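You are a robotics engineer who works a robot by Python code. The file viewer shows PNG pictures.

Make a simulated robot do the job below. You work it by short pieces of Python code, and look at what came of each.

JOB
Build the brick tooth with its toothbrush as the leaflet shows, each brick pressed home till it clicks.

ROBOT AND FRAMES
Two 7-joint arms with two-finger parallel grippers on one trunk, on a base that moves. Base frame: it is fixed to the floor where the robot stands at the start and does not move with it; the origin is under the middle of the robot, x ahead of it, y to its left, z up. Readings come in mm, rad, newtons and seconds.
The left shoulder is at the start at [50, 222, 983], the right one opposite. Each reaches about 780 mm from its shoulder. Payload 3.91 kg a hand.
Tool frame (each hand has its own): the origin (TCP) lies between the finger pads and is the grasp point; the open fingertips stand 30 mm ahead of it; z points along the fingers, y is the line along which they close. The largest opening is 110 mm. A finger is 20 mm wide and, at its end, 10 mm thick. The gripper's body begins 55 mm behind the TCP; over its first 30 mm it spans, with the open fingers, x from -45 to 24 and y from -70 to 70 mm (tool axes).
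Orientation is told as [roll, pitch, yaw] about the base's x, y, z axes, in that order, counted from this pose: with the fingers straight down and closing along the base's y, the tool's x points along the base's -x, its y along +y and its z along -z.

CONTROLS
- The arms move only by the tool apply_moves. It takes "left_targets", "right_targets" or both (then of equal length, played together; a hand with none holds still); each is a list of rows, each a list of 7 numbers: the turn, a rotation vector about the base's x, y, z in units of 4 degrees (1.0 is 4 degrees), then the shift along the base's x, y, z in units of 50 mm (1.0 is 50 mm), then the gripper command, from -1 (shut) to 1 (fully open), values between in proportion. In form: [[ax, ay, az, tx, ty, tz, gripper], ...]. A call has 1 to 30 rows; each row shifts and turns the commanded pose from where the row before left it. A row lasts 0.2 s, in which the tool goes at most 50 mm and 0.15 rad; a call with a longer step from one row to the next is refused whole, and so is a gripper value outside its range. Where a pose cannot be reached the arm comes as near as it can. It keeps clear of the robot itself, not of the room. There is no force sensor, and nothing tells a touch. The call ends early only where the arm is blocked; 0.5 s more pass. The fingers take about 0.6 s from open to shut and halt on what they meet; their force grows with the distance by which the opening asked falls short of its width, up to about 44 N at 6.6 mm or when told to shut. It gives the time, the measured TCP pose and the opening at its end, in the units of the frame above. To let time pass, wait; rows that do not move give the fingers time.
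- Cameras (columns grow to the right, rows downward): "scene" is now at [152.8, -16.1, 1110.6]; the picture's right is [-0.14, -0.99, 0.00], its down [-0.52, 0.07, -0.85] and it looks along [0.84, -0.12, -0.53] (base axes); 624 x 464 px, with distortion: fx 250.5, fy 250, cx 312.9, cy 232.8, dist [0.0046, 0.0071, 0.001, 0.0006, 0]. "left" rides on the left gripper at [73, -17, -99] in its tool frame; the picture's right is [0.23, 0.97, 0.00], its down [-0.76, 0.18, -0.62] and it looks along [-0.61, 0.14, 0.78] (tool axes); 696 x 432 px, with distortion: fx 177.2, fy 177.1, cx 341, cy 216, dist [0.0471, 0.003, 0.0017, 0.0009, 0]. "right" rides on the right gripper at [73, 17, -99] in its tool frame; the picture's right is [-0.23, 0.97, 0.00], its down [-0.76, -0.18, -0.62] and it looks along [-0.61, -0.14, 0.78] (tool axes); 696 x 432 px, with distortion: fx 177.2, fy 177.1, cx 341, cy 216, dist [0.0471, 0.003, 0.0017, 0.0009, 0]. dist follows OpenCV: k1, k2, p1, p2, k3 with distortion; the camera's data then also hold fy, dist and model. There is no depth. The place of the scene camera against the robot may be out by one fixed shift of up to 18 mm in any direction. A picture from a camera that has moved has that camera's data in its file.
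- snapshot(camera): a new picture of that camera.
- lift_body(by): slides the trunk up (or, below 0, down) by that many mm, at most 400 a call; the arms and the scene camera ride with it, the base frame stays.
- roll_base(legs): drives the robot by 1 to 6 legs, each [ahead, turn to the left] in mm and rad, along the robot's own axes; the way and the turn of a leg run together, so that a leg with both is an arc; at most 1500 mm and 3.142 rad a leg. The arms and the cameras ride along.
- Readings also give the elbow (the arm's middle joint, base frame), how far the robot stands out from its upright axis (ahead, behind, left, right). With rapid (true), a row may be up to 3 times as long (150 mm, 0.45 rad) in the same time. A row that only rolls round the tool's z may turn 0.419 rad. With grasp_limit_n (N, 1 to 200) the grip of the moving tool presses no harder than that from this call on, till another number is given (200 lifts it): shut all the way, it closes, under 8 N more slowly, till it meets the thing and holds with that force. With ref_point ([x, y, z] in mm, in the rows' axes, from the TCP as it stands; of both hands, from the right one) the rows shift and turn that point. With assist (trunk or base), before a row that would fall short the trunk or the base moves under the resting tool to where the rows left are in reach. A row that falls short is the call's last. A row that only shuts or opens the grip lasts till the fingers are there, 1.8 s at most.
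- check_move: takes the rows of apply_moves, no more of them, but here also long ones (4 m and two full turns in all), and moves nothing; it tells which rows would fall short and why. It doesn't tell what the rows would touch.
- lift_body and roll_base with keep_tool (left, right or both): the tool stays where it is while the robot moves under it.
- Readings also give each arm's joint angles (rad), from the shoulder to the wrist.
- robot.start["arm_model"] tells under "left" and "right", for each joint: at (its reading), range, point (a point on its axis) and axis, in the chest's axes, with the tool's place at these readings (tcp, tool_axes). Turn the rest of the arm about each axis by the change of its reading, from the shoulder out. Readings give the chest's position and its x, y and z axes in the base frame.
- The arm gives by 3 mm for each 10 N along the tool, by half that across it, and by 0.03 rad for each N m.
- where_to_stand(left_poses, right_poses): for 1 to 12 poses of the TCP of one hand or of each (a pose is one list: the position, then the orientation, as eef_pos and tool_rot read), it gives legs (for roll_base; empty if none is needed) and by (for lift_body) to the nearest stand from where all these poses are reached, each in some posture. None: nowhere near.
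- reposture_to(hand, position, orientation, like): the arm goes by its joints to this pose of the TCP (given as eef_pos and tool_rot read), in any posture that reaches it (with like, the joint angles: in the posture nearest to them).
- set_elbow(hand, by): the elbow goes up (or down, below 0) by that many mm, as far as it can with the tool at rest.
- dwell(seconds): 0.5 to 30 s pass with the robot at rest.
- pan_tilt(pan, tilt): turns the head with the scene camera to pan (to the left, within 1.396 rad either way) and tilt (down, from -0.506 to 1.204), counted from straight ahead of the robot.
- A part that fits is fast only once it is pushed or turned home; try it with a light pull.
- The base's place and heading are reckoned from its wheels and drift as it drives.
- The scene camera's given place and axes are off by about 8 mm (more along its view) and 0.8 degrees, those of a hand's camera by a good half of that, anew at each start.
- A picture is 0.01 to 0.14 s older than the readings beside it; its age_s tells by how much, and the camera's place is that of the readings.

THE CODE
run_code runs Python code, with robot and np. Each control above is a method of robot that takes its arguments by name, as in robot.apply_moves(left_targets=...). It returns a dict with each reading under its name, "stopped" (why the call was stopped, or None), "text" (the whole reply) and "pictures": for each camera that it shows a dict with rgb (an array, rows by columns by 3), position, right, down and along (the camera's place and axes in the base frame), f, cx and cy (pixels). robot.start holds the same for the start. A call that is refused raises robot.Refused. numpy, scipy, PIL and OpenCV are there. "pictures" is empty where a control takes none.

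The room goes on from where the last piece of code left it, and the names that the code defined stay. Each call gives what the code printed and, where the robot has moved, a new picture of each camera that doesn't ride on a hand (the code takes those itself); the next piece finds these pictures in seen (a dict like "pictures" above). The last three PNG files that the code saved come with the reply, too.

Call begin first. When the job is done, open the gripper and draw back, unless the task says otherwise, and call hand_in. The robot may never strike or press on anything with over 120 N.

Request:
begin()

```text
The code runs in /workdir/runs/start0.
clock: 0.0
left_eef_pos: [448.4, 173.0, 971.3]
left_tool_rot: [0.0, -0.001, 0.0]
left_width: 109.9
left_joint angles: [1.758, 0.637, -1.236, 1.588, 1.745, -2.011, 1.018]
left_elbow: [292.7, 385.7, 1038.4]
right_eef_pos: [310.8, -143.2, 891.8]
right_tool_rot: [0.0, 0.001, 0.0]
right_width: 110.2
right_joint angles: [1.41, 0.703, -0.998, 2.248, -1.365, 2.011, -1.585]
right_elbow: [287.7, -402.5, 959.6]
trunk travel left (down, up): [-225.0, 257.0]
robot x, y, heading: [-0.1, -1.4, -0.002]
stands out: [495.0, 293.0, 455.0, 472.0]
chest position: [-0.3, -0.1, 982.3]
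chest axes: [[1.0, 0.0, 0.0], [0.0, 1.0, 0.0], [0.0, 0.0, 1.0]]
head pan, tilt: [-0.141, 0.553]
at 0 s; pictures: scene
```

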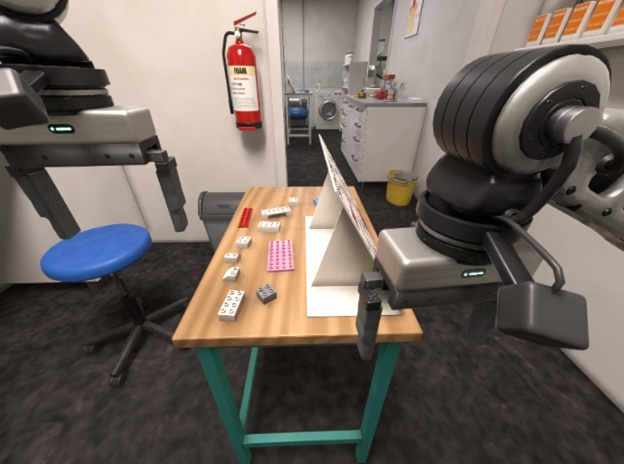

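```python
import numpy as np, cv2
from PIL import Image
print(robot.start.keys())
for k,v in robot.start.items():
    if k not in ('pictures',): print(k, v)
def save(p,name,scale=1,crop=None):
    a=p['rgb'] if isinstance(p,dict) else p
    if crop: a=a[crop[1]:crop[3],crop[0]:crop[2]]
    im=Image.fromarray(a.astype(np.uint8))
    if scale!=1: im=im.resize((int(im.width*scale),int(im.height*scale)),Image.LANCZOS)
    im.save(name)
s=robot.start['pictures']['scene']
print({k:v for k,v in s.items() if k!='rgb'})
save(s,'s.png',4,(160,120,440,360))
l=robot.snapshot(camera='left'); r=robot.snapshot(camera='right')
print(l.keys())
save(l['pictures']['left'],'l.png',2); save(r['pictures']['right'],'r.png',2)
```

```text
dict_keys(['stopped', 'text', 'clock', 'left_eef_pos', 'left_tool_rot', 'left_width', 'left_joint angles', 'left_elbow', 'right_eef_pos', 'right_tool_rot', 'right_width', 'right_joint angles', 'right_elbow', 'trunk travel left (down, up)', 'robot x, y, heading', 'stands out', 'chest position', 'chest axes', 'head pan, tilt', 'pictures', 'arm_model'])
stopped None
text clock: 0.0
left_eef_pos: [448.4, 173.0, 971.3]
left_tool_rot: [0.0, -0.001, 0.0]
left_width: 109.9
left_joint angles: [1.758, 0.637, -1.236, 1.588, 1.745, -2.011, 1.018]
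left_elbow: [292.7, 385.7, 1038.4]
right_eef_pos: [310.8, -143.2, 891.8]
right_tool_rot: [0.0, 0.001, 0.0]
right_width: 110.2
right_joint angles: [1.41, 0.703, -0.998, 2.248, -1.365, 2.011, -1.585]
right_elbow: [287.7, -402.5, 959.6]
trunk travel left (down, up): [-225.0, 257.0]
robot x, y, heading: [-0.1, -1.4, -0.002]
stands out: [495.0, 293.0, 455.0, 472.0]
chest position: [-0.3, -0.1, 982.3]
chest axes: [[1.0, 0.0, 0.0], [0.0, 1.0, 0.0], [0.0, 0.0, 1.0]]
head pan, tilt: [-0.141, 0.553]
clock 0.0
left_eef_pos [448.4, 173.0, 971.3]
left_tool_rot [0.0, -0.001, 0.0]
left_width 109.9
left_joint angles [1.758, 0.637, -1.236, 1.588, 1.745, -2.011, 1.018]
left_elbow [292.7, 385.7, 1038.4]
right_eef_pos [310.8, -143.2, 891.8]
right_tool_rot [0.0, 0.001, 0.0]
right_width 110.2
right_joint angles [1.41, 0.703, -0.998, 2.248, -1.365, 2.011, -1.585]
right_elbow [287.7, -402.5, 959.6]
trunk travel left (down, up) [-225.0, 257.0]
robot x, y, heading [-0.1, -1.4, -0.002]
stands out [495.0, 293.0, 455.0, 472.0]
chest position [-0.3, -0.1, 982.3]
chest axes [[1.0, 0.0, 0.0], [0.0, 1.0, 0.0], [0.0, 0.0, 1.0]]
head pan, tilt [-0.141, 0.553]
arm_model {'left': {'at': [1.7579, 0.63652, -1.23517, 1.58808, 1.74533, -2.0101, 1.01823], 'range': [[-1.15192, 2.96706], [-0.40143, 2.56563], [-2.56563, 2.56563], [0.03491, 2.51327], [-2.86234, 2.86234], [-2.00713, 2.00713], [-3.00197, 3.00197]], 'point': [[50.0, 157.8, 0.0], [50.0, 222.2, 0.0], [120.5, 275.3, 13.4], [295.0, 383.9, 53.1], [354.8, 324.6, 95.4], [448.1, 173.9, 178.7], [448.1, 173.9, 123.7]], 'axis': [[0.0, -1.0, 0.0], [-0.186, 0.0, 0.9825], [-0.7902, -0.5943, -0.1496], [0.368, -0.2648, -0.8913], [-0.4764, 0.7695, -0.4253], [-0.8503, -0.5263, 0.0001], [0.0001, 0.0001, 1.0]], 'slides': [False, False, False, False, False, False, False],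 'tcp': [448.1, 173.9, -11.3], 'tool_axes': [[-1.0, -0.0017, 0.0001], [-0.0017, 1.0, -0.0001], [-0.0001, -0.0001, -1.0]]}, 'right': {'at': [1.4104, 0.70284, -0.99885, 2.24851, -1.36397, 2.00992, -1.58546], 'range': [[-1.15192, 2.96706], [-0.40143, 2.56563], [-2.56563, 2.56563], [0.03491, 2.51327], [-2.86234, 2.86234], [-2.00713, 2.00713], [-3.00197, 3.00197]], 'point': [[50.0, -157.8, 0.0], [50.0, -222.2, 0.0], [117.2, -280.0, -10.9], [286.6, -401.8, -27.3], [307.4, -320.4, 15.6], [309.9, -143.1, 98.8], [309.9, -143.2, 43.8]], 'axis': [[0.0, -1.0, 0.0], [-0.1596, 0.0, -0.9872], [0.7532, -0.6464, -0.1218], [-0.2112, -0.413, 0.8859], [0.0129, 0.9051, 0.425], [-0.9999, 0.0143, 0.0], [0.0, -0.0002, -1.0]], 'slides': [False, False, False, False, False, False, False], 'tcp': [309.9, -143.2, -91.2], 'tool_axes': [[-1.0, -0.0004, 0.0], [-0.0004, 1.0, -0.0002], [0.0, -0.0002, -1.0]]}}
{'position': array([ 152.8,  -16.1, 1110.6]), 'right': array([-0.1417, -0.9899,  0.    ]), 'down': array([-0.5197,  0.0744, -0.8511]), 'along': array([ 0.8425, -0.1206, -0.525 ]), 'f': 250.5, 'cx': 312.9, 'cy': 232.8, 'fy': 250.0, 'dist': array([0.0046, 0.0071, 0.001 , 0.0006, 0.    ]), 'model': 'radial', 'age_s': 0.035}
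dict_keys(['stopped', 'text', 'taken', 'pictures'])
at 0 s; pictures: s.png, l.png, r.png
```

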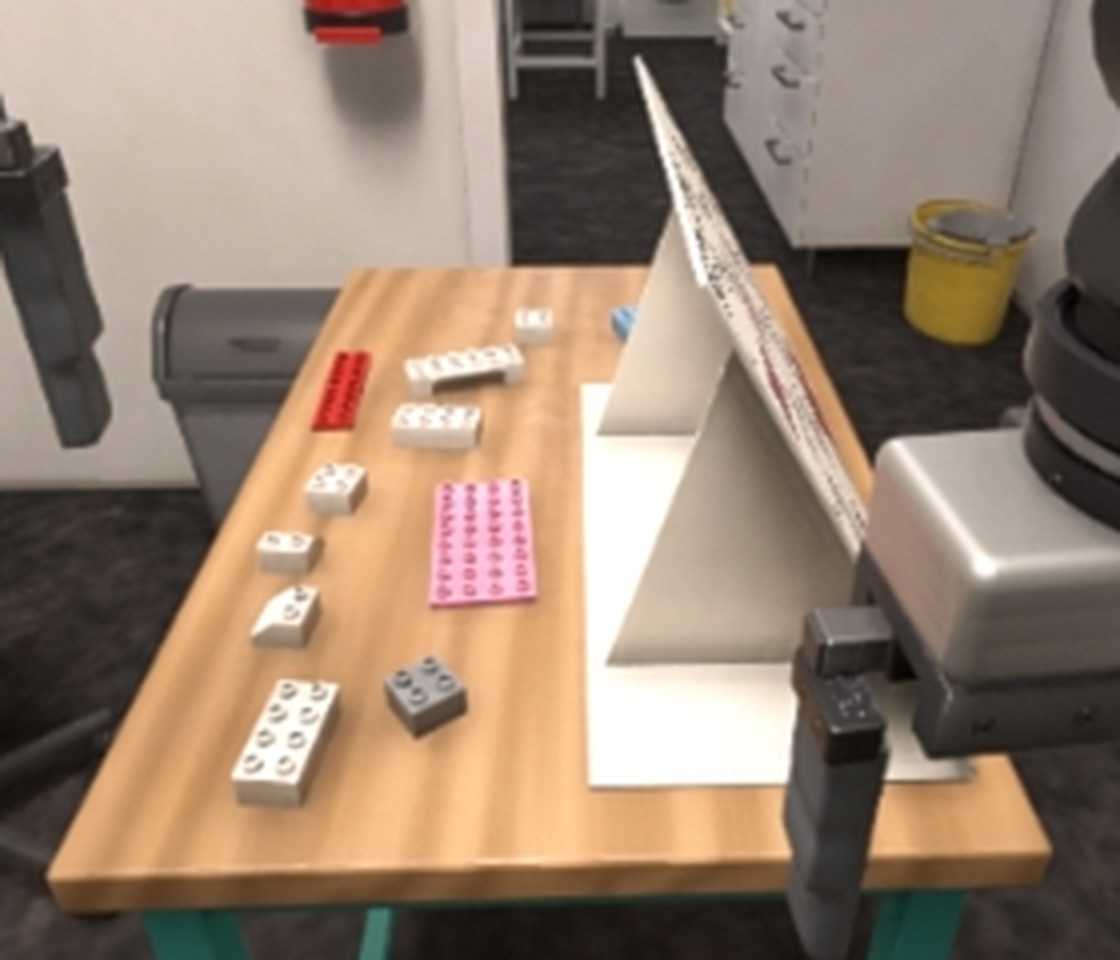

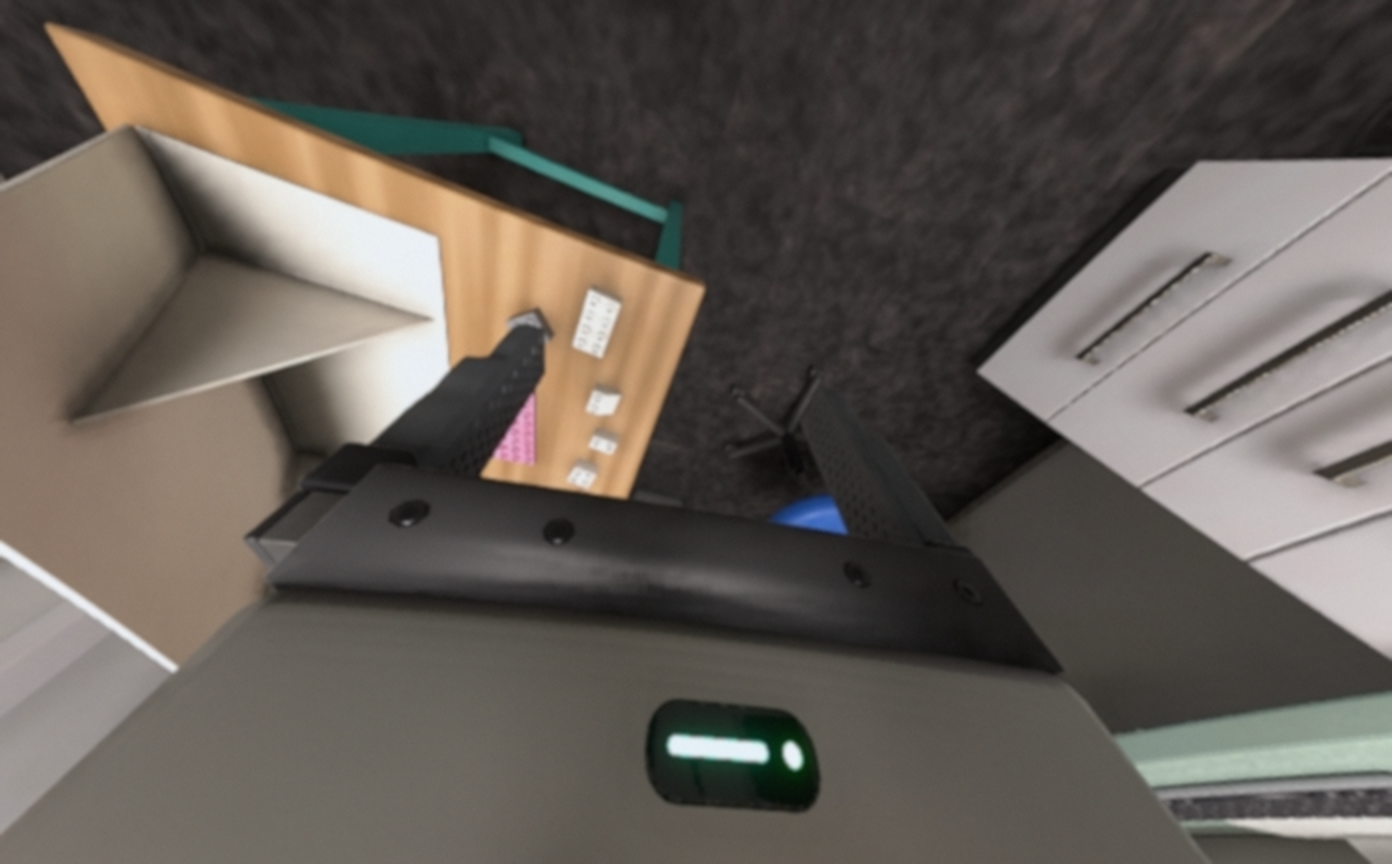

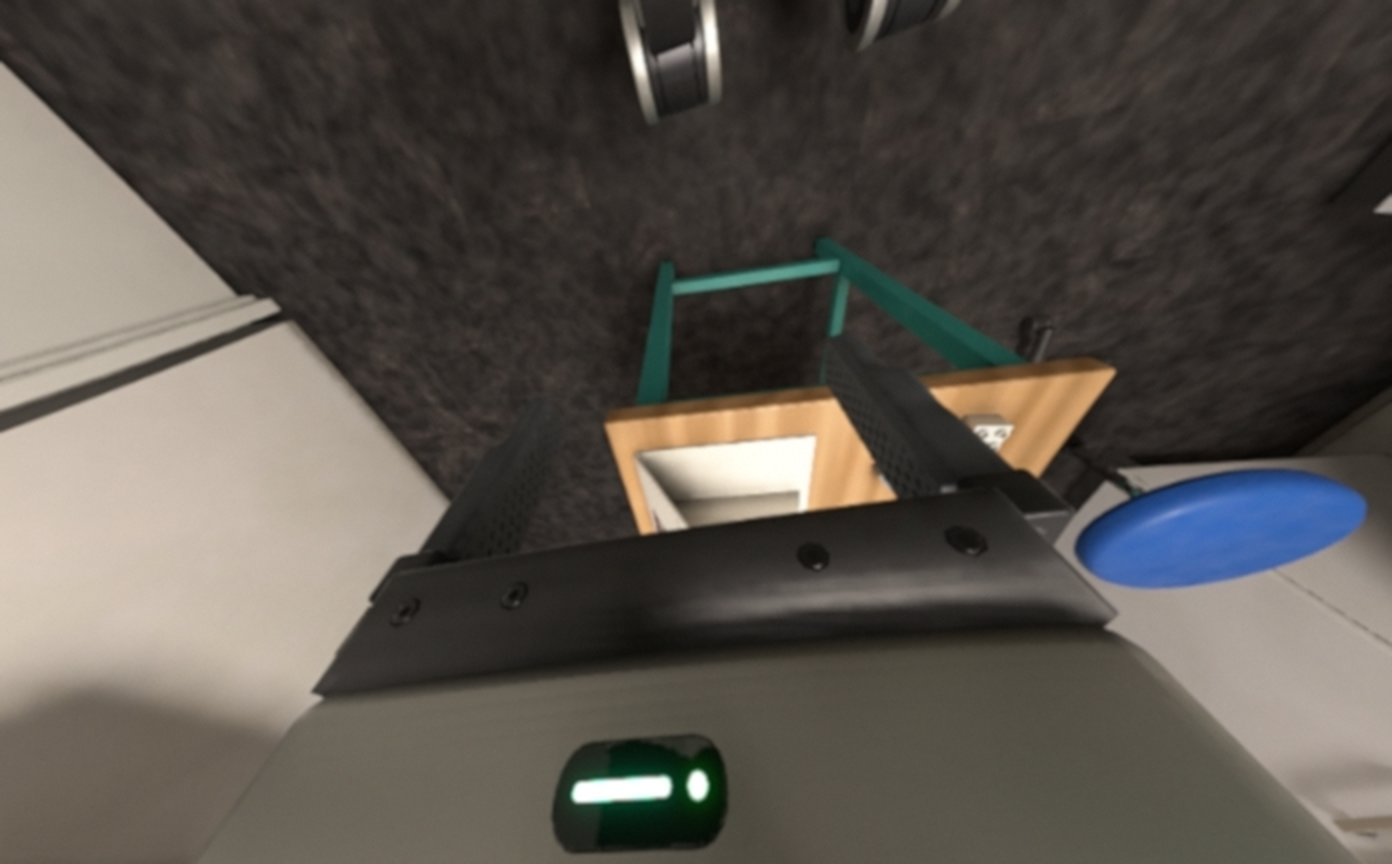

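```python
from scipy.spatial.transform import Rotation as Rot
def K_of(p): return np.array([[p['f'],0,p['cx']],[0,p.get('fy',p['f']),p['cy']],[0,0,1.]])
def Rc(p):
    M=np.array([p['right'],p['down'],p['along']],float).T
    U,_,Vt=np.linalg.svd(M); return U@Vt
def ray(p,uv):
    uv=np.array(uv,float).reshape(-1,1,2)
    n=cv2.undistortPointsIter(uv,K_of(p),np.array(p['dist'],float),None,None,(cv2.TERM_CRITERIA_COUNT|cv2.TERM_CRITERIA_EPS,100,1e-9)).reshape(-1,2)
    d=np.c_[n,np.ones(len(n))]@Rc(p).T
    return d/np.linalg.norm(d,axis=1,keepdims=True)
def onz(p,uv,z):
    d=ray(p,uv); o=np.array(p['position'],float)
    return o+d*((z-o[2])/d[:,2])[:,None]
def proj(p,X):
    X=np.array(X,float).reshape(-1,3); c=(X-p['position'])@Rc(p)
    uv,_=cv2.projectPoints(c,np.zeros(3),np.zeros(3),K_of(p),np.array(p['dist'],float))
    return uv.reshape(-1,2)
def tri(obs):
    A=np.zeros((3,3));b=np.zeros(3)
    for p,uv in obs:
        d=ray(p,uv)[0];M=np.eye(3)-np.outer(d,d);A+=M;b+=M@p['position']
    X=np.linalg.solve(A,b)
    return X,[np.round(proj(p,X)[0]-uv,1) for p,uv in obs]
np.set_printoptions(precision=2,suppress=True,linewidth=160)
L=l['pictures']['left'];R=r['pictures']['right']
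print(tri([(s,(172.5,339.5)),(L,(352,143.5)),(R,(557.5,185))]))
print(tri([(s,(421.5,333)),(L,(23.5,11)),(R,(303,212))]))
print(tri([(s,(307,316)),(L,(218.5,119)),(R,(408,218))]))
a=robot.pan_tilt(pan=-1.0,tilt=0.55); print(a.keys())
pa=robot.snapshot(camera='scene')['pictures']['scene'];save(pa,'a.png',1.5)
robot.pan_tilt(pan=1.0,tilt=0.55)
pb=robot.snapshot(camera='scene')['pictures']['scene'];save(pb,'b.png',1.5)
robot.pan_tilt(pan=0,tilt=0.6)
```

```text
(array([478.46, 201.67, 698.8 ]), [array([-1.3,  0.2]), array([-0.7,  0. ]), array([-0.8,  0. ])])
(array([ 432.9 , -259.55,  692.53]), [array([-4.2, -0.7]), array([-5. , -0.8]), array([-2.5, -1.5])])
(array([494.32, -47.33, 701.92]), [array([-2.7, -0.1]), array([-1.8, -0.5]), array([-1.8, -0.3])])
dict_keys(['stopped', 'text', 'clock', 'left_eef_pos', 'left_tool_rot', 'left_width', 'left_joint angles', 'left_elbow', 'right_eef_pos', 'right_tool_rot', 'right_width', 'right_joint angles', 'right_elbow', 'trunk travel left (down, up)', 'robot x, y, heading', 'stands out', 'chest position', 'chest axes', 'head pan, tilt', 'pictures'])
at 6 s; pictures: scene, a.png, b.png
```

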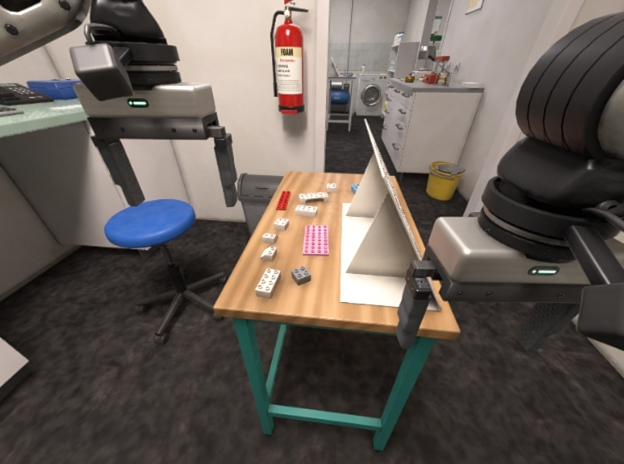

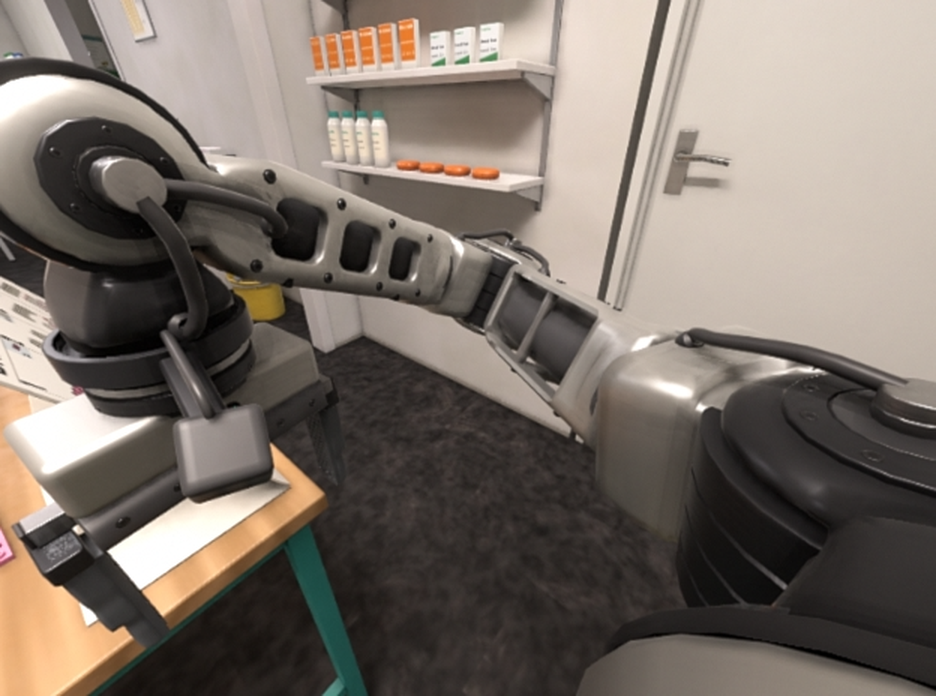

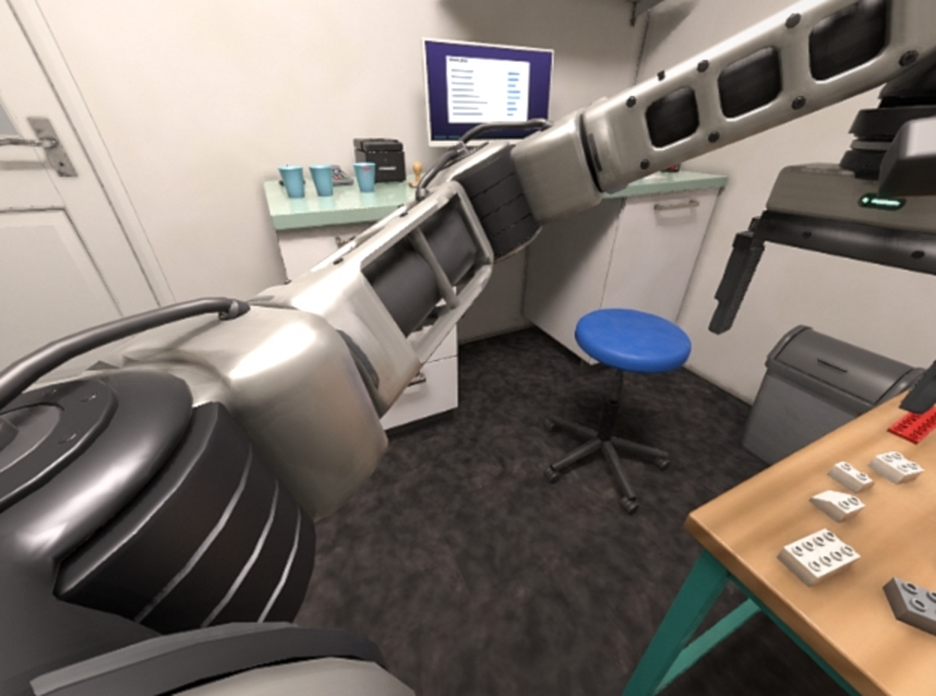

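```python
def S(u,v): return (160+u/4,120+v/4)
for n,uv in dict(farL=S(350,267),farR=S(777,267),stand_nl=S(588,785),stand_nr=S(972,775),stand_fl=S(582,384),pink1=S(431,605),pink2=S(535,601),pink3=S(527,480),pink4=S(437,483),w24=S(285,770),gray=S(425,705),slope=S(287,625),w12=S(287,560),w22=S(335,495),w24b=S(437,435),arch=S(465,380),red=S(342,392),w_far=S(533,335),blue=S(622,330)).items():
    print(n,onz(s,uv,700)[0])
print('wall',onz(pa,[(362/1.5,337/1.5),(580/1.5,440/1.5),(325/1.5,352/1.5)],0))
print('left',onz(pb,[(458/1.5,407/1.5),(387/1.5,432/1.5),(630/1.5,510/1.5),(745/1.5,450/1.5),(590/1.5,365/1.5)],0))
print(tri([(s,S(705,287)),(L,(88,335))]))
print(tri([(s,S(728,355)),(L,(36,210))]))
print(tri([(s,S(608,662)),(L,(217,159))]))
```

```text
farL [1240.66  122.46  700.  ]
farR [1173.03 -348.03  700.  ]
stand_nl [494.34 -52.89 700.  ]
stand_nr [ 473.17 -247.97  700.  ]
stand_fl [ 926.64 -100.67  700.  ]
pink1 [646.28  27.24 700.  ]
pink2 [640.87 -37.37 700.  ]
pink3 [780.1  -42.16 700.  ]
pink4 [785.54  24.27 700.  ]
w24 [526.03 100.19 700.  ]
gray [561.4   29.64 700.  ]
slope [640.   113.81 700.  ]
w12 [706.03 122.27 700.  ]
w22 [780.09  97.77 700.  ]
w24b [856.14  24.64 700.  ]
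arch [948.83   0.68 700.  ]
red [941.43 106.24 700.  ]
w_far [1033.67  -65.8   700.  ]
blue [1032.8  -152.27  700.  ]
wall [[ 1699.01 -1391.24     0.  ]
 [  324.63 -1270.31     0.  ]
 [ 1746.2  -1159.03     0.  ]]
left [[ 764.25 1226.83    0.  ]
 [ 433.66 1249.97    0.  ]
 [ 975.11  472.22    0.  ]
 [1578.69  403.73    0.  ]
 [1527.67 1142.21    0.  ]]
(array([ 751.25, -147.27,  910.65]), [array([ -5.3, -19.2]), array([ 16.7, -37.4])])
(array([ 574.88, -133.28,  898.68]), [array([ 0.2, -0.7]), array([ 1.9, -1. ])])
(array([583.89, -73.21, 691.37]), [array([-1. ,  1.8]), array([-2. ,  1.3])])
at 6 s; pictures: none, as the robot has not moved
```

```python
R0=np.diag([-1.,1,-1])
def rpy2R(rpy): return Rot.from_euler('xyz',rpy).as_matrix()@R0
def R2rpy(Rm): return Rot.from_matrix(Rm@R0.T).as_euler('xyz')
ST={'r':robot.dwell(seconds=0.5)}
GR={'left':1.0,'right':1.0}
def upd(r): ST['r']=r; return r
def pose(h): r=ST['r']; return np.array(r[h+'_eef_pos'],float), rpy2R(r[h+'_tool_rot'])
def rows_to(p0,Ra,p1,Rb,g,step=35,astep=0.12,n=None):
    d=np.array(p1,float)-p0; rv=Rot.from_matrix(Rb@Ra.T).as_rotvec()
    if n is None: n=max(1,int(np.ceil(max(np.linalg.norm(d)/step,np.linalg.norm(rv)/astep))))
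    return [list(rv/n/np.radians(4))+list(d/n/50)+[g] for _ in range(n)]
def brief(h):
    r=ST['r']; print(h,'pos',r[h+'_eef_pos'],'rot',r[h+'_tool_rot'],'w',r[h+'_width'],'stopped',r['stopped'],'t',r['clock'])
def goto(h,p,Rm=None,g=None,step=35,astep=0.12,quiet=False,**kw):
    p0,Ra=pose(h)
    if Rm is None: Rm=Ra
    if g is not None: GR[h]=g
    rows=rows_to(p0,Ra,p,Rm,GR[h],step,astep)
    for i in range(0,len(rows),30):
        r=upd(robot.apply_moves(**{h+'_targets':rows[i:i+30]},**kw))
        if r['stopped']: print('STOP',r['stopped']); break
    if not quiet: brief(h)
    return r
def chk(h,p,Rm):
    p0,Ra=pose(h); rows=rows_to(p0,Ra,p,Rm,GR[h],50,0.15)
    if len(rows)>30: rows=rows_to(p0,Ra,p,Rm,GR[h],n=30)
    return robot.check_move(**{h+'_targets':rows})['text']
def snap(c): return robot.snapshot(camera=c)['pictures'][c]
def frame(z,x):
    z=np.array(z,float);z/=np.linalg.norm(z);x=np.array(x,float);x-=z*(x@z);x/=np.linalg.norm(x)
    return np.array([x,np.cross(z,x),z]).T
print('wheels',onz(R,[(335,58),(445,20)],60))
Rl=frame([0.088,0.845,-0.53],[0.055,0.53,0.85])
print(R2rpy(Rl))
print(robot.where_to_stand(right_poses=[[680,-365,851]+list(R2rpy(Rl)),[800,-330,851]+list(R2rpy(Rl)),[580,-300,851]+list(R2rpy(Rl))]))
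print(chk('right',[560,-365,851],Rl))
print(ST['r']['text'])
```

```text
wheels [[ 193.25 -141.07   60.  ]
 [ 195.8   249.12   60.  ]]
[ 0.    1.01 -1.67]
{'stopped': None, 'text': 'legs: [[0.0, -1.19], [403.9, 0.0], [0.0, 1.714]]\nby: 0.0', 'legs': [[0.0, -1.19], [403.9, 0.0], [0.0, 1.714]], 'by': 0.0, 'pictures': {}}
every row is in reach
clock: 6.1
left_eef_pos: [448.4, 173.0, 971.3]
left_tool_rot: [0.0, -0.001, 0.0]
left_width: 109.9
left_joint angles: [1.758, 0.637, -1.236, 1.588, 1.745, -2.011, 1.018]
left_elbow: [292.7, 385.7, 1038.4]
right_eef_pos: [310.8, -143.2, 891.8]
right_tool_rot: [0.0, 0.001, 0.0]
right_width: 110.2
right_joint angles: [1.41, 0.703, -0.998, 2.248, -1.365, 2.011, -1.585]
right_elbow: [287.7, -402.5, 959.6]
trunk travel left (down, up): [-225.0, 257.0]
robot x, y, heading: [-0.1, -1.4, -0.002]
stands out: [495.0, 293.0, 455.0, 472.0]
chest position: [-0.3, -0.1, 982.3]
chest axes: [[1.0, 0.0, 0.0], [0.0, 1.0, 0.0], [0.0, 0.0, 1.0]]
head pan, tilt: [0.002, 0.6]
at 6 s; pictures: scene
```

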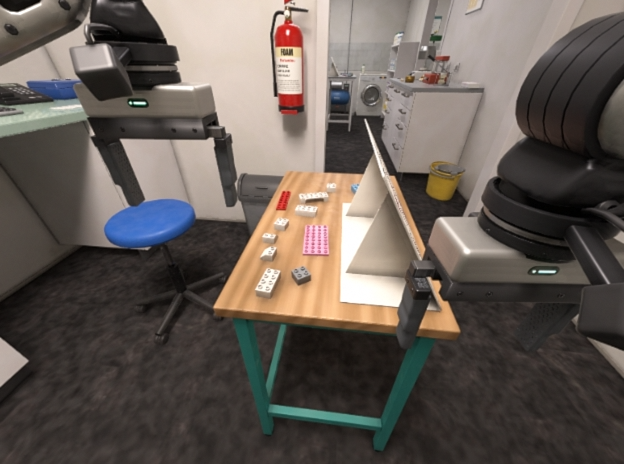

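```python
goto('right',[330,-400,900])
goto('right',[420,-440,890],Rl)
goto('right',[560,-400,870],Rl)
p=snap('right');save(p,'r.png',2)
print(ST['r']['text'])
```

```text
right pos [328.0, -401.0, 900.4] rot [0.002, 0.001, 0.001] w 110.2 stopped None t 8.1
right pos [421.4, -439.2, 889.8] rot [-0.015, 1.011, -1.687] w 110.2 stopped None t 11.7
right pos [544.6, -402.9, 871.9] rot [0.003, 1.01, -1.67] w 110.2 stopped None t 13.2
clock: 13.2
left_eef_pos: [448.5, 172.9, 971.3]
left_tool_rot: [0.0, -0.001, 0.0]
left_width: 109.9
left_joint angles: [1.745, 0.642, -1.237, 1.6, 1.738, -2.0, 1.021]
left_elbow: [293.5, 385.0, 1039.4]
right_eef_pos: [544.6, -402.9, 871.9]
right_tool_rot: [0.003, 1.01, -1.67]
right_width: 110.2
right_joint angles: [1.504, 0.689, -1.183, 0.152, -0.956, 1.944, -1.82]
right_elbow: [290.5, -396.7, 978.0]
right hand out of reach, approached as far as the arm can: row 5 (row 5: the arm is stretched; short by 17.0 mm and 0.0 rad)
right joints allow a turn about the tool's z of: [4.887, -1.222]
trunk travel left (down, up): [-230.0, 252.0]
robot x, y, heading: [-0.1, -1.4, -0.002]
stands out: [614.0, 293.0, 456.0, 616.0]
chest position: [0.7, 0.1, 989.2]
chest axes: [[1.0, 0.0, -0.0001], [0.0, 1.0, 0.0], [0.0001, 0.0, 1.0]]
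head pan, tilt: [0.002, 0.6]
at 13 s; pictures: scene, r.png
```

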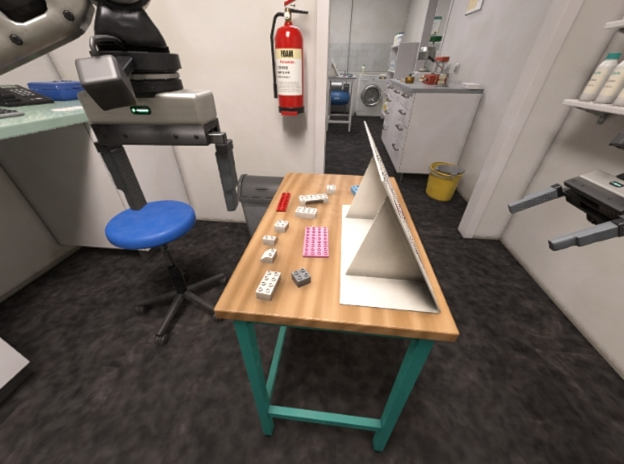

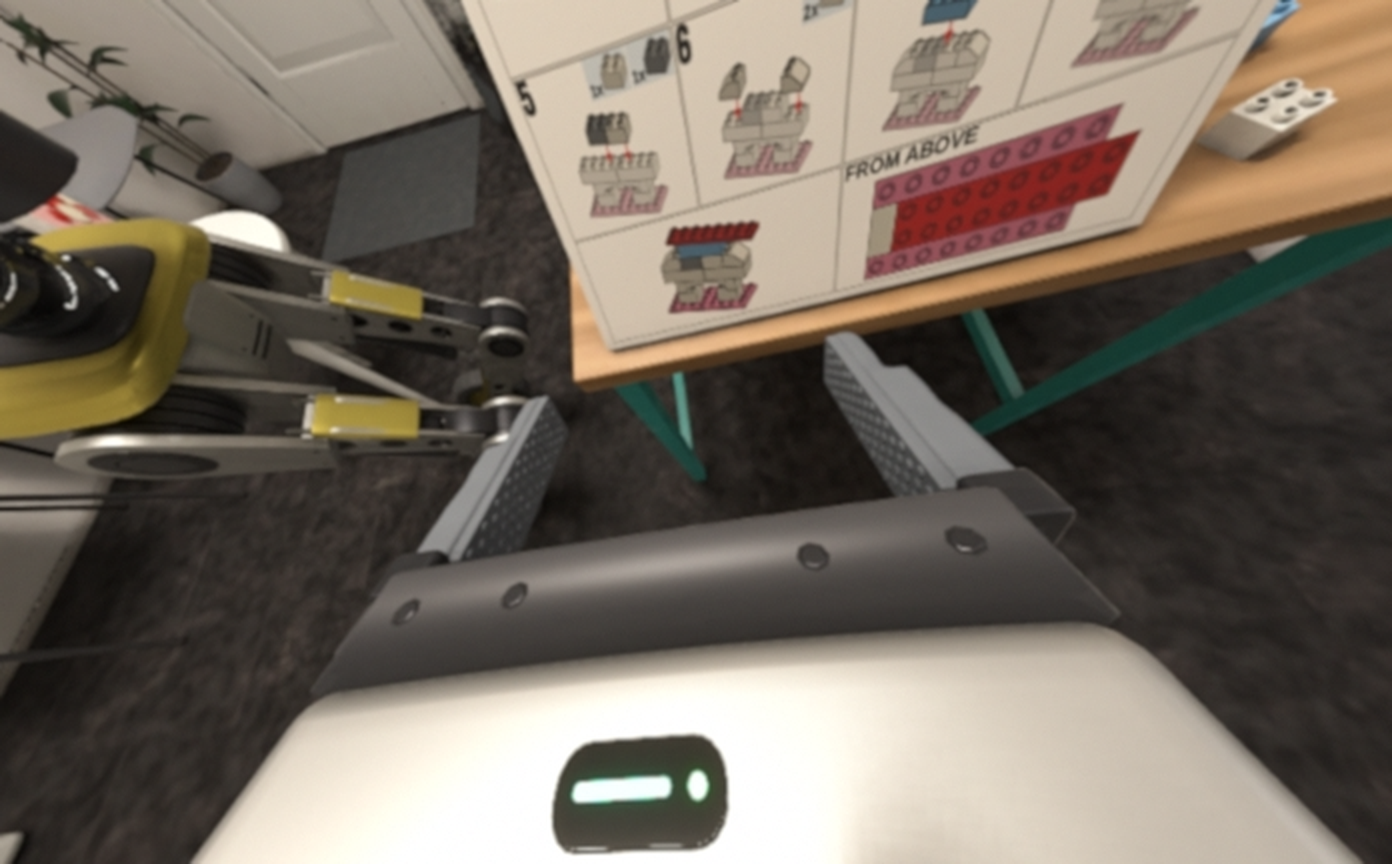

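```python
goto('right',[500,-400,950],Rl)
upd(robot.roll_base(legs=[[180,0]])); print(ST['r']['text'])
Rl2=frame([0.095,0.92,-0.37],[0.04,0.37,0.92])
goto('right',[670,-370,930],Rl2)
p=snap('right');save(p,'r.png',2); pl0=p
```

```text
right pos [499.3, -400.7, 952.5] rot [-0.001, 1.013, -1.675] w 110.2 stopped None t 14.3
clock: 17.8
left_eef_pos: [613.4, 174.8, 972.6]
left_tool_rot: [0.0, -0.001, 0.0]
left_width: 109.9
left_joint angles: [1.765, 0.632, -1.23, 1.58, 1.749, -2.018, 1.018]
left_elbow: [462.8, 383.8, 1035.3]
right_eef_pos: [664.4, -400.3, 951.0]
right_tool_rot: [-0.002, 1.015, -1.674]
right_width: 110.2
right_joint angles: [1.545, 1.037, -1.173, 0.81, -0.789, 1.843, -1.429]
right_elbow: [384.1, -470.7, 979.6]
trunk travel left (down, up): [-221.0, 261.0]
robot x, y, heading: [166.8, -0.5, -0.002]
stands out: [569.0, 293.0, 454.0, 611.0]
chest position: [164.7, 0.5, 979.9]
chest axes: [[1.0, 0.0007, 0.0004], [-0.0007, 1.0, 0.0], [-0.0004, 0.0, 1.0]]
head pan, tilt: [0.002, 0.602]
stopped in leg 1: the robot was blocked; the commanded pose is now the measured one
right pos [670.4, -371.0, 931.8] rot [-0.004, 1.188, -1.681] w 110.2 stopped None t 18.7
at 19 s; pictures: scene, r.png
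```

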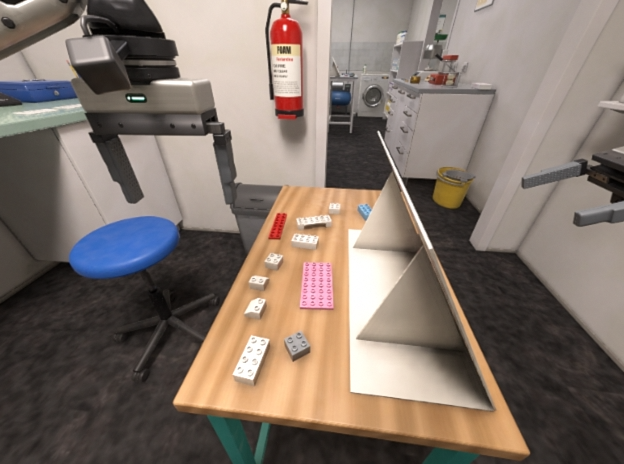

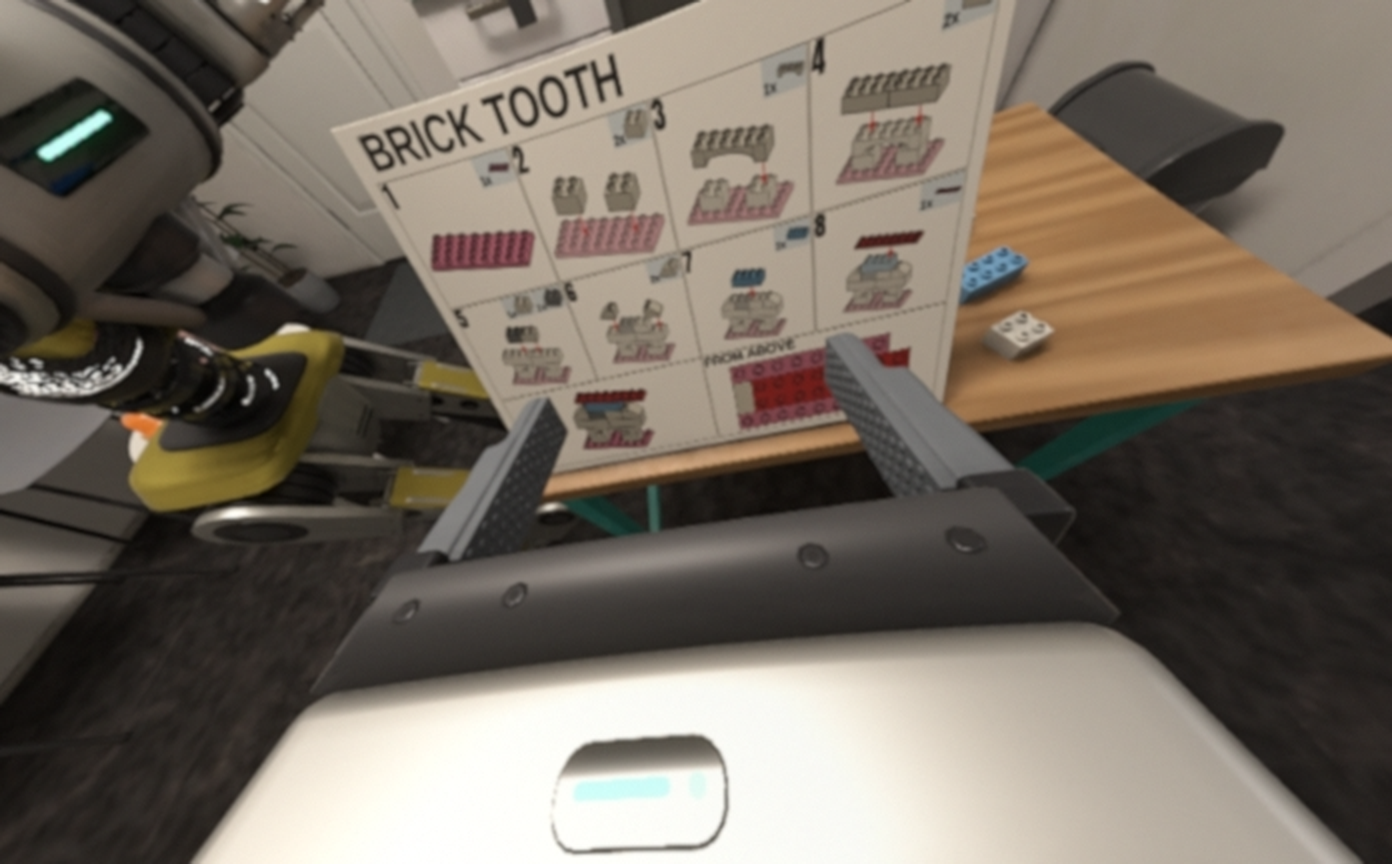

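```python
sc=seen['scene']
print('table corners now',onz(sc,[(175,405),(526,451),(283,186)],700))
upd(robot.roll_base(legs=[[-20,0]])); print(ST['r']['robot x, y, heading'],ST['r']['stopped'])
goto('right',[600,-400,960],Rl2)
pl1=snap('right');save(pl1,'r.png',2)
```

```text
table corners now [[ 473.22  194.32  700.  ]
 [ 426.57 -262.85  700.  ]
 [1225.64  117.89  700.  ]]
[145.9, -1.6, -0.002] None
right pos [598.4, -399.0, 960.4] rot [-0.004, 1.186, -1.683] w 110.2 stopped None t 20.6
at 21 s; pictures: scene, r.png
```

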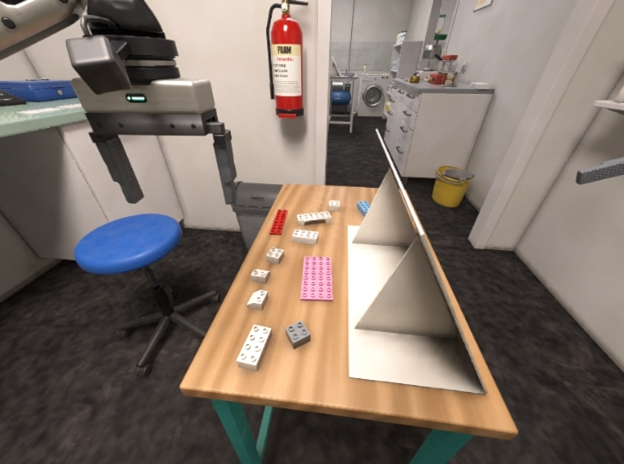

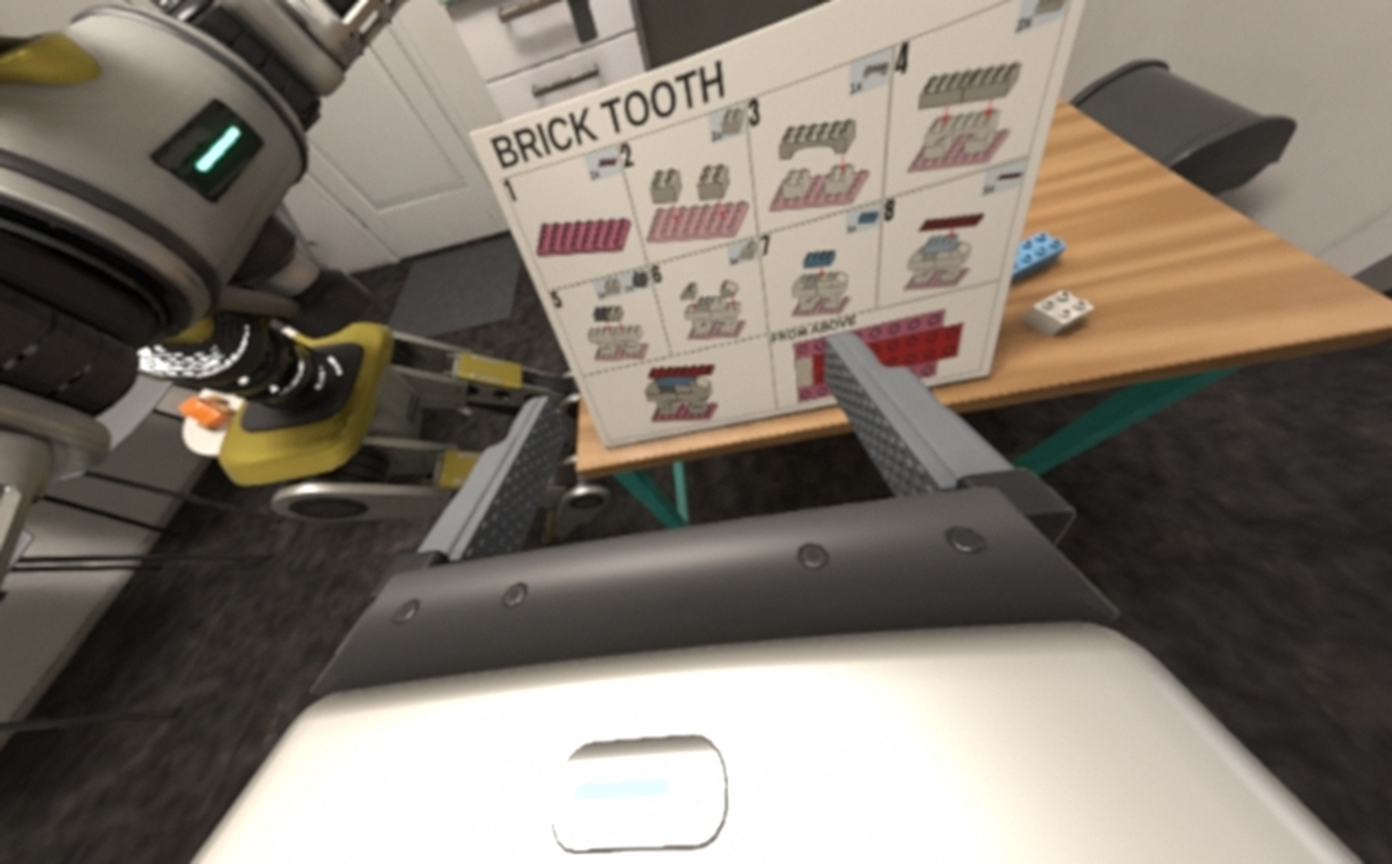

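```python
sc=seen['scene']
TL,e=tri([(pl0,(166,65)),(pl1,(235,66.5)),(sc,(423,235))]);print(TL,e)
BL,e=tri([(pl1,(302.5,223.5)),(sc,(485,393))]);print(BL,e)
BL=onz(pl1,(302.5,223.5),702)[0];BR=onz(pl1,(495,187.5),702)[0];print(BL,BR)
lu=(BR-BL)/np.linalg.norm(BR-BL); lv=TL-BL; lv-=lu*(lv@lu); H=np.linalg.norm(lv); lv/=H; ln=np.cross(lu,lv); W=np.linalg.norm(BR-BL)
print(lu,lv,ln,W,H)
def rect(p,O,u,v,u0,u1,v0,v1,s):
    U,V=np.meshgrid(np.arange(u0,u1,1/s),np.arange(v1,v0,-1/s))
    X=O+U[...,None]*u+V[...,None]*v
    uv=proj(p,X.reshape(-1,3)).reshape(*U.shape,2).astype(np.float32)
    return cv2.remap(p['rgb'],uv[...,0],uv[...,1],cv2.INTER_CUBIC)
save(rect(pl0,BL,lu,lv,-10,W+10,-10,H+10,3),'a.png')
```

```text
[ 493.71 -103.72  964.98] [array([-1.3,  0.5]), array([0.8, 0.2]), array([-0.8, -0.7])]
[ 472.38 -245.21  704.09] [array([-1.5,  1.4]), array([-3.4, -3.1])]
[ 475.59 -241.26  702.  ] [ 895.7  -284.59  702.  ]
[ 0.99 -0.1   0.  ] [0.05 0.46 0.88] [-0.09 -0.88  0.47] 422.33796671808403 297.30422182307115
at 21 s; pictures: a.png
```

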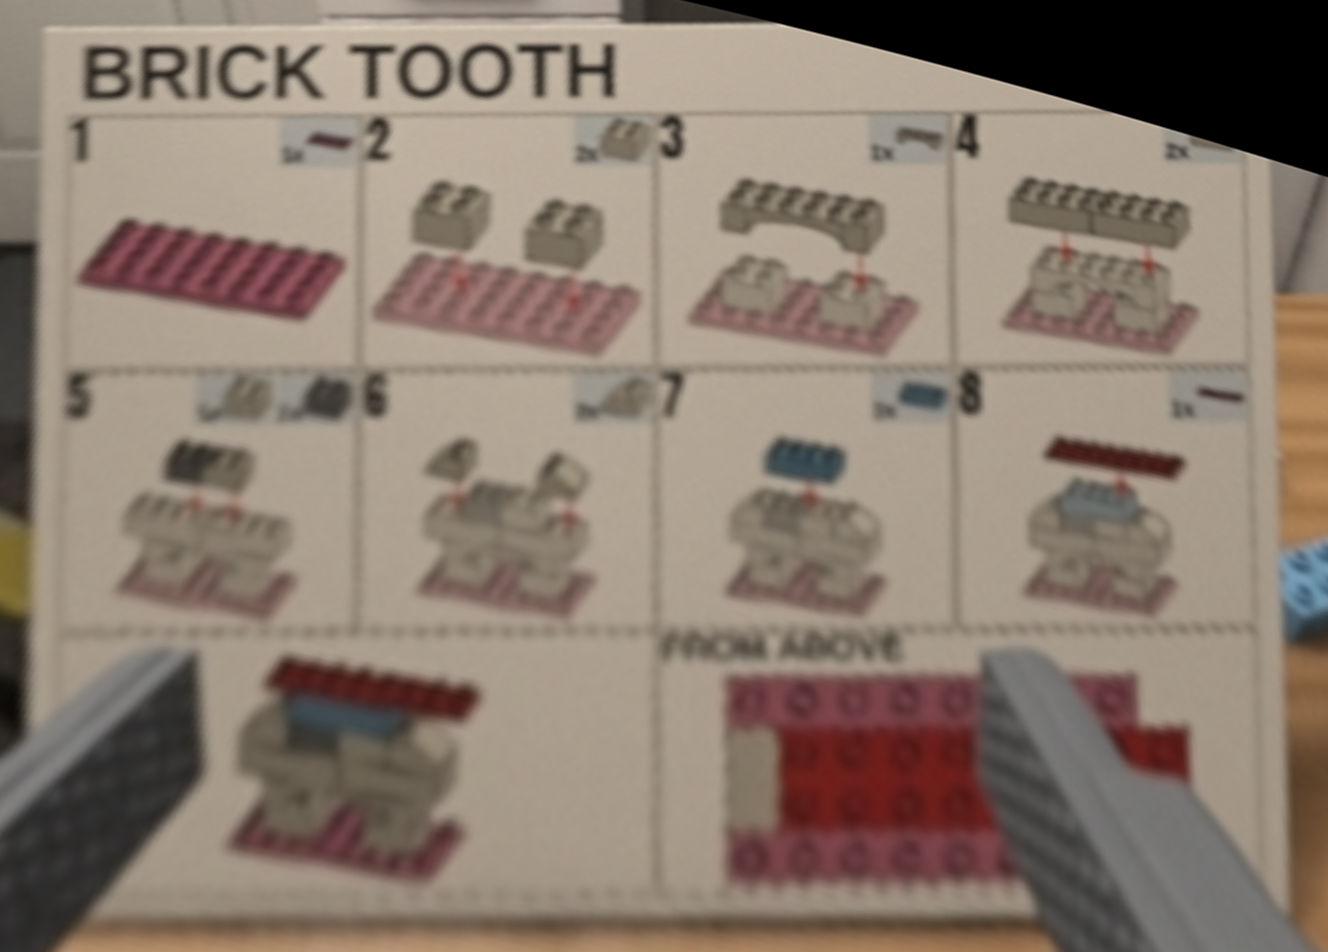

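```python
CAM={'right':np.array([73,17,-99.]),'left':np.array([73,-17,-99.])}
def leafview(u,v,tilt=0,d=175):
    tgt=BL+lu*u+lv*v
    z=-ln*np.cos(tilt)+lu*np.sin(tilt)
    Rm=frame(z,lv)
    c=tgt-z*d+lv*10
    tcp=c-Rm@CAM['right']
    # clearance of finger tips
    cl=min((tcp+Rm@np.array([sx,sy,30])-BL)@ln for sx in(-10,10) for sy in(-68,68))
    return tcp,Rm,cl
LV={}
for name,(u,v,t,d) in dict(p12=(125,225,0,165),p34=(280,225,0.55,195)).items():
    tcp,Rm,cl=leafview(u,v,t,d);print(tcp,cl,chk('right',tcp,Rm))
    goto('right',tcp,Rm,step=25)
    LV[name]=snap('right')
save(rect(LV['p12'],BL,lu,lv,5,310,175,275,5),'a.png')
save(rect(LV['p34'],BL,lu,lv,200,420,175,275,6),'b.png')
```

```text
[ 584.78 -235.25  876.08] 36.000000000000014 every row is in reach
right pos [585.2, -236.6, 875.8] rot [-0.001, 1.091, -1.672] w 110.2 stopped None t 22.6
[ 690.92 -252.38  879.33] 11.838203996821365 every row is in reach
right pos [691.5, -252.2, 880.1] rot [0.545, 1.09, -1.673] w 110.2 stopped None t 23.9
at 24 s; pictures: scene, a.png, b.png
```

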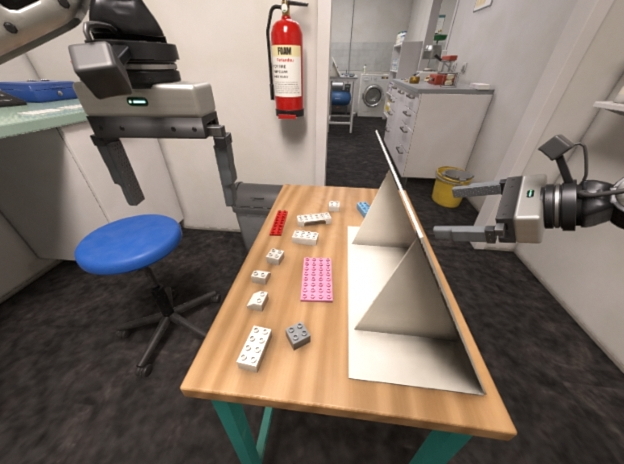

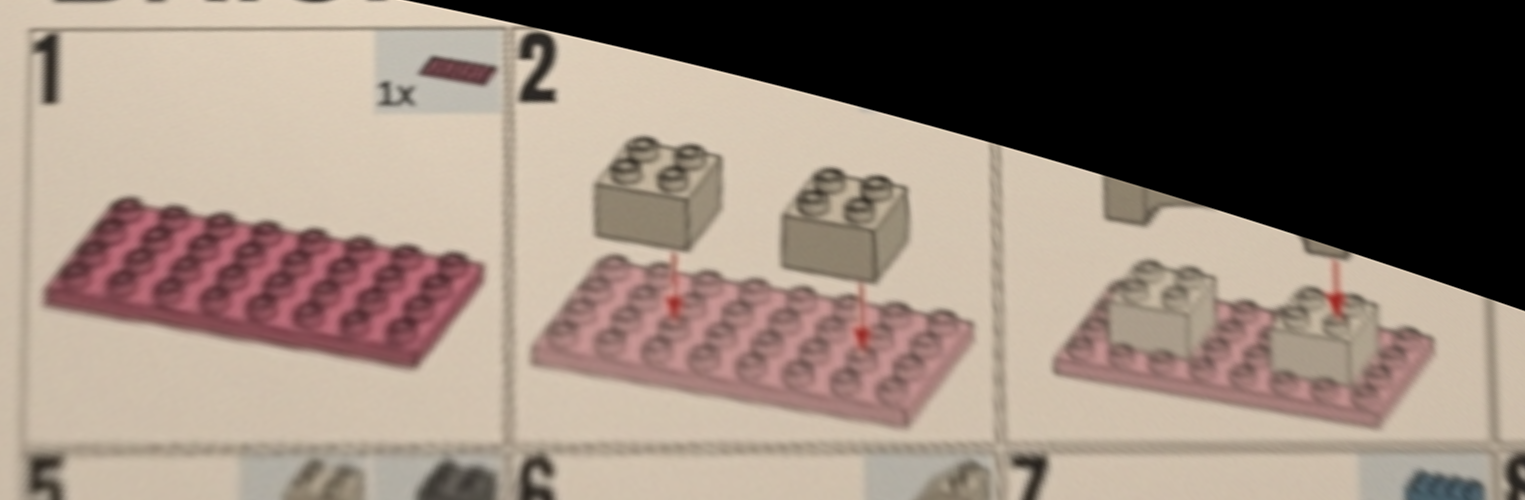

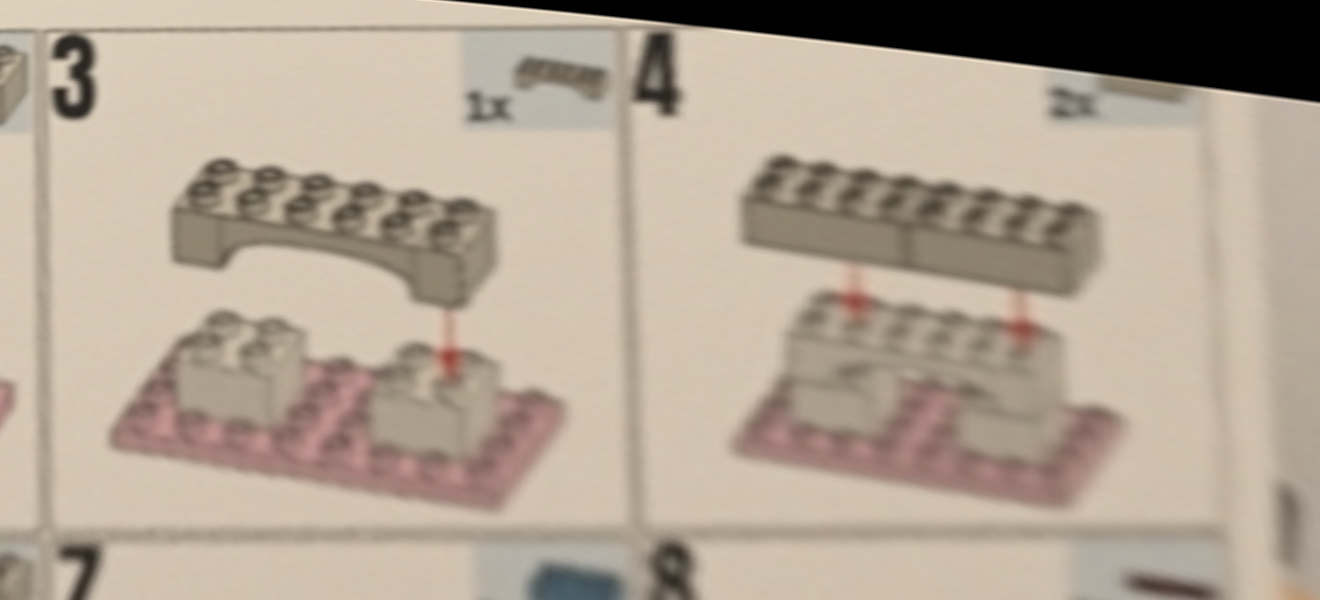

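```python
for name,(u,v,t,d) in dict(p78=(290,150,0.45,195),pab=(290,75,0.45,195),pfin=(115,70,0,170),p56=(110,150,0,160)).items():
    tcp,Rm,cl=leafview(u,v,t,d);print(tcp,cl,chk('right',tcp,Rm))
    goto('right',tcp,Rm,step=25)
    LV[name]=snap('right')
save(rect(LV['p56'],BL,lu,lv,5,215,90,190,7),'a.png')
save(rect(LV['p78'],BL,lu,lv,205,415,90,190,7),'b.png')
save(np.hstack([rect(LV['pfin'],BL,lu,lv,50,170,5,100,5),rect(LV['pab'],BL,lu,lv,205,415,5,100,5)]),'c.png')
```

```text
[ 704.29 -294.34  815.83] 22.457438355822 every row is in reach
right pos [703.3, -294.1, 817.5] rot [0.449, 1.084, -1.677] w 110.2 stopped None t 25.2
[ 700.7  -329.14  749.49] 22.457438355822042 every row is in reach
right pos [701.3, -328.8, 746.3] rot [0.449, 1.085, -1.678] w 110.2 stopped None t 26.5
[ 566.97 -310.54  741.31] 40.99999999999992 every row is in reach
right pos [567.3, -311.0, 741.8] rot [0.008, 1.088, -1.665] w 110.2 stopped None t 28.1
[ 566.73 -264.11  807.41] 30.999999999999986 every row is in reach
right pos [567.5, -264.4, 808.8] rot [-0.009, 1.081, -1.678] w 110.2 stopped None t 29.4
at 29 s; pictures: scene, a.png, b.png, c.png
```

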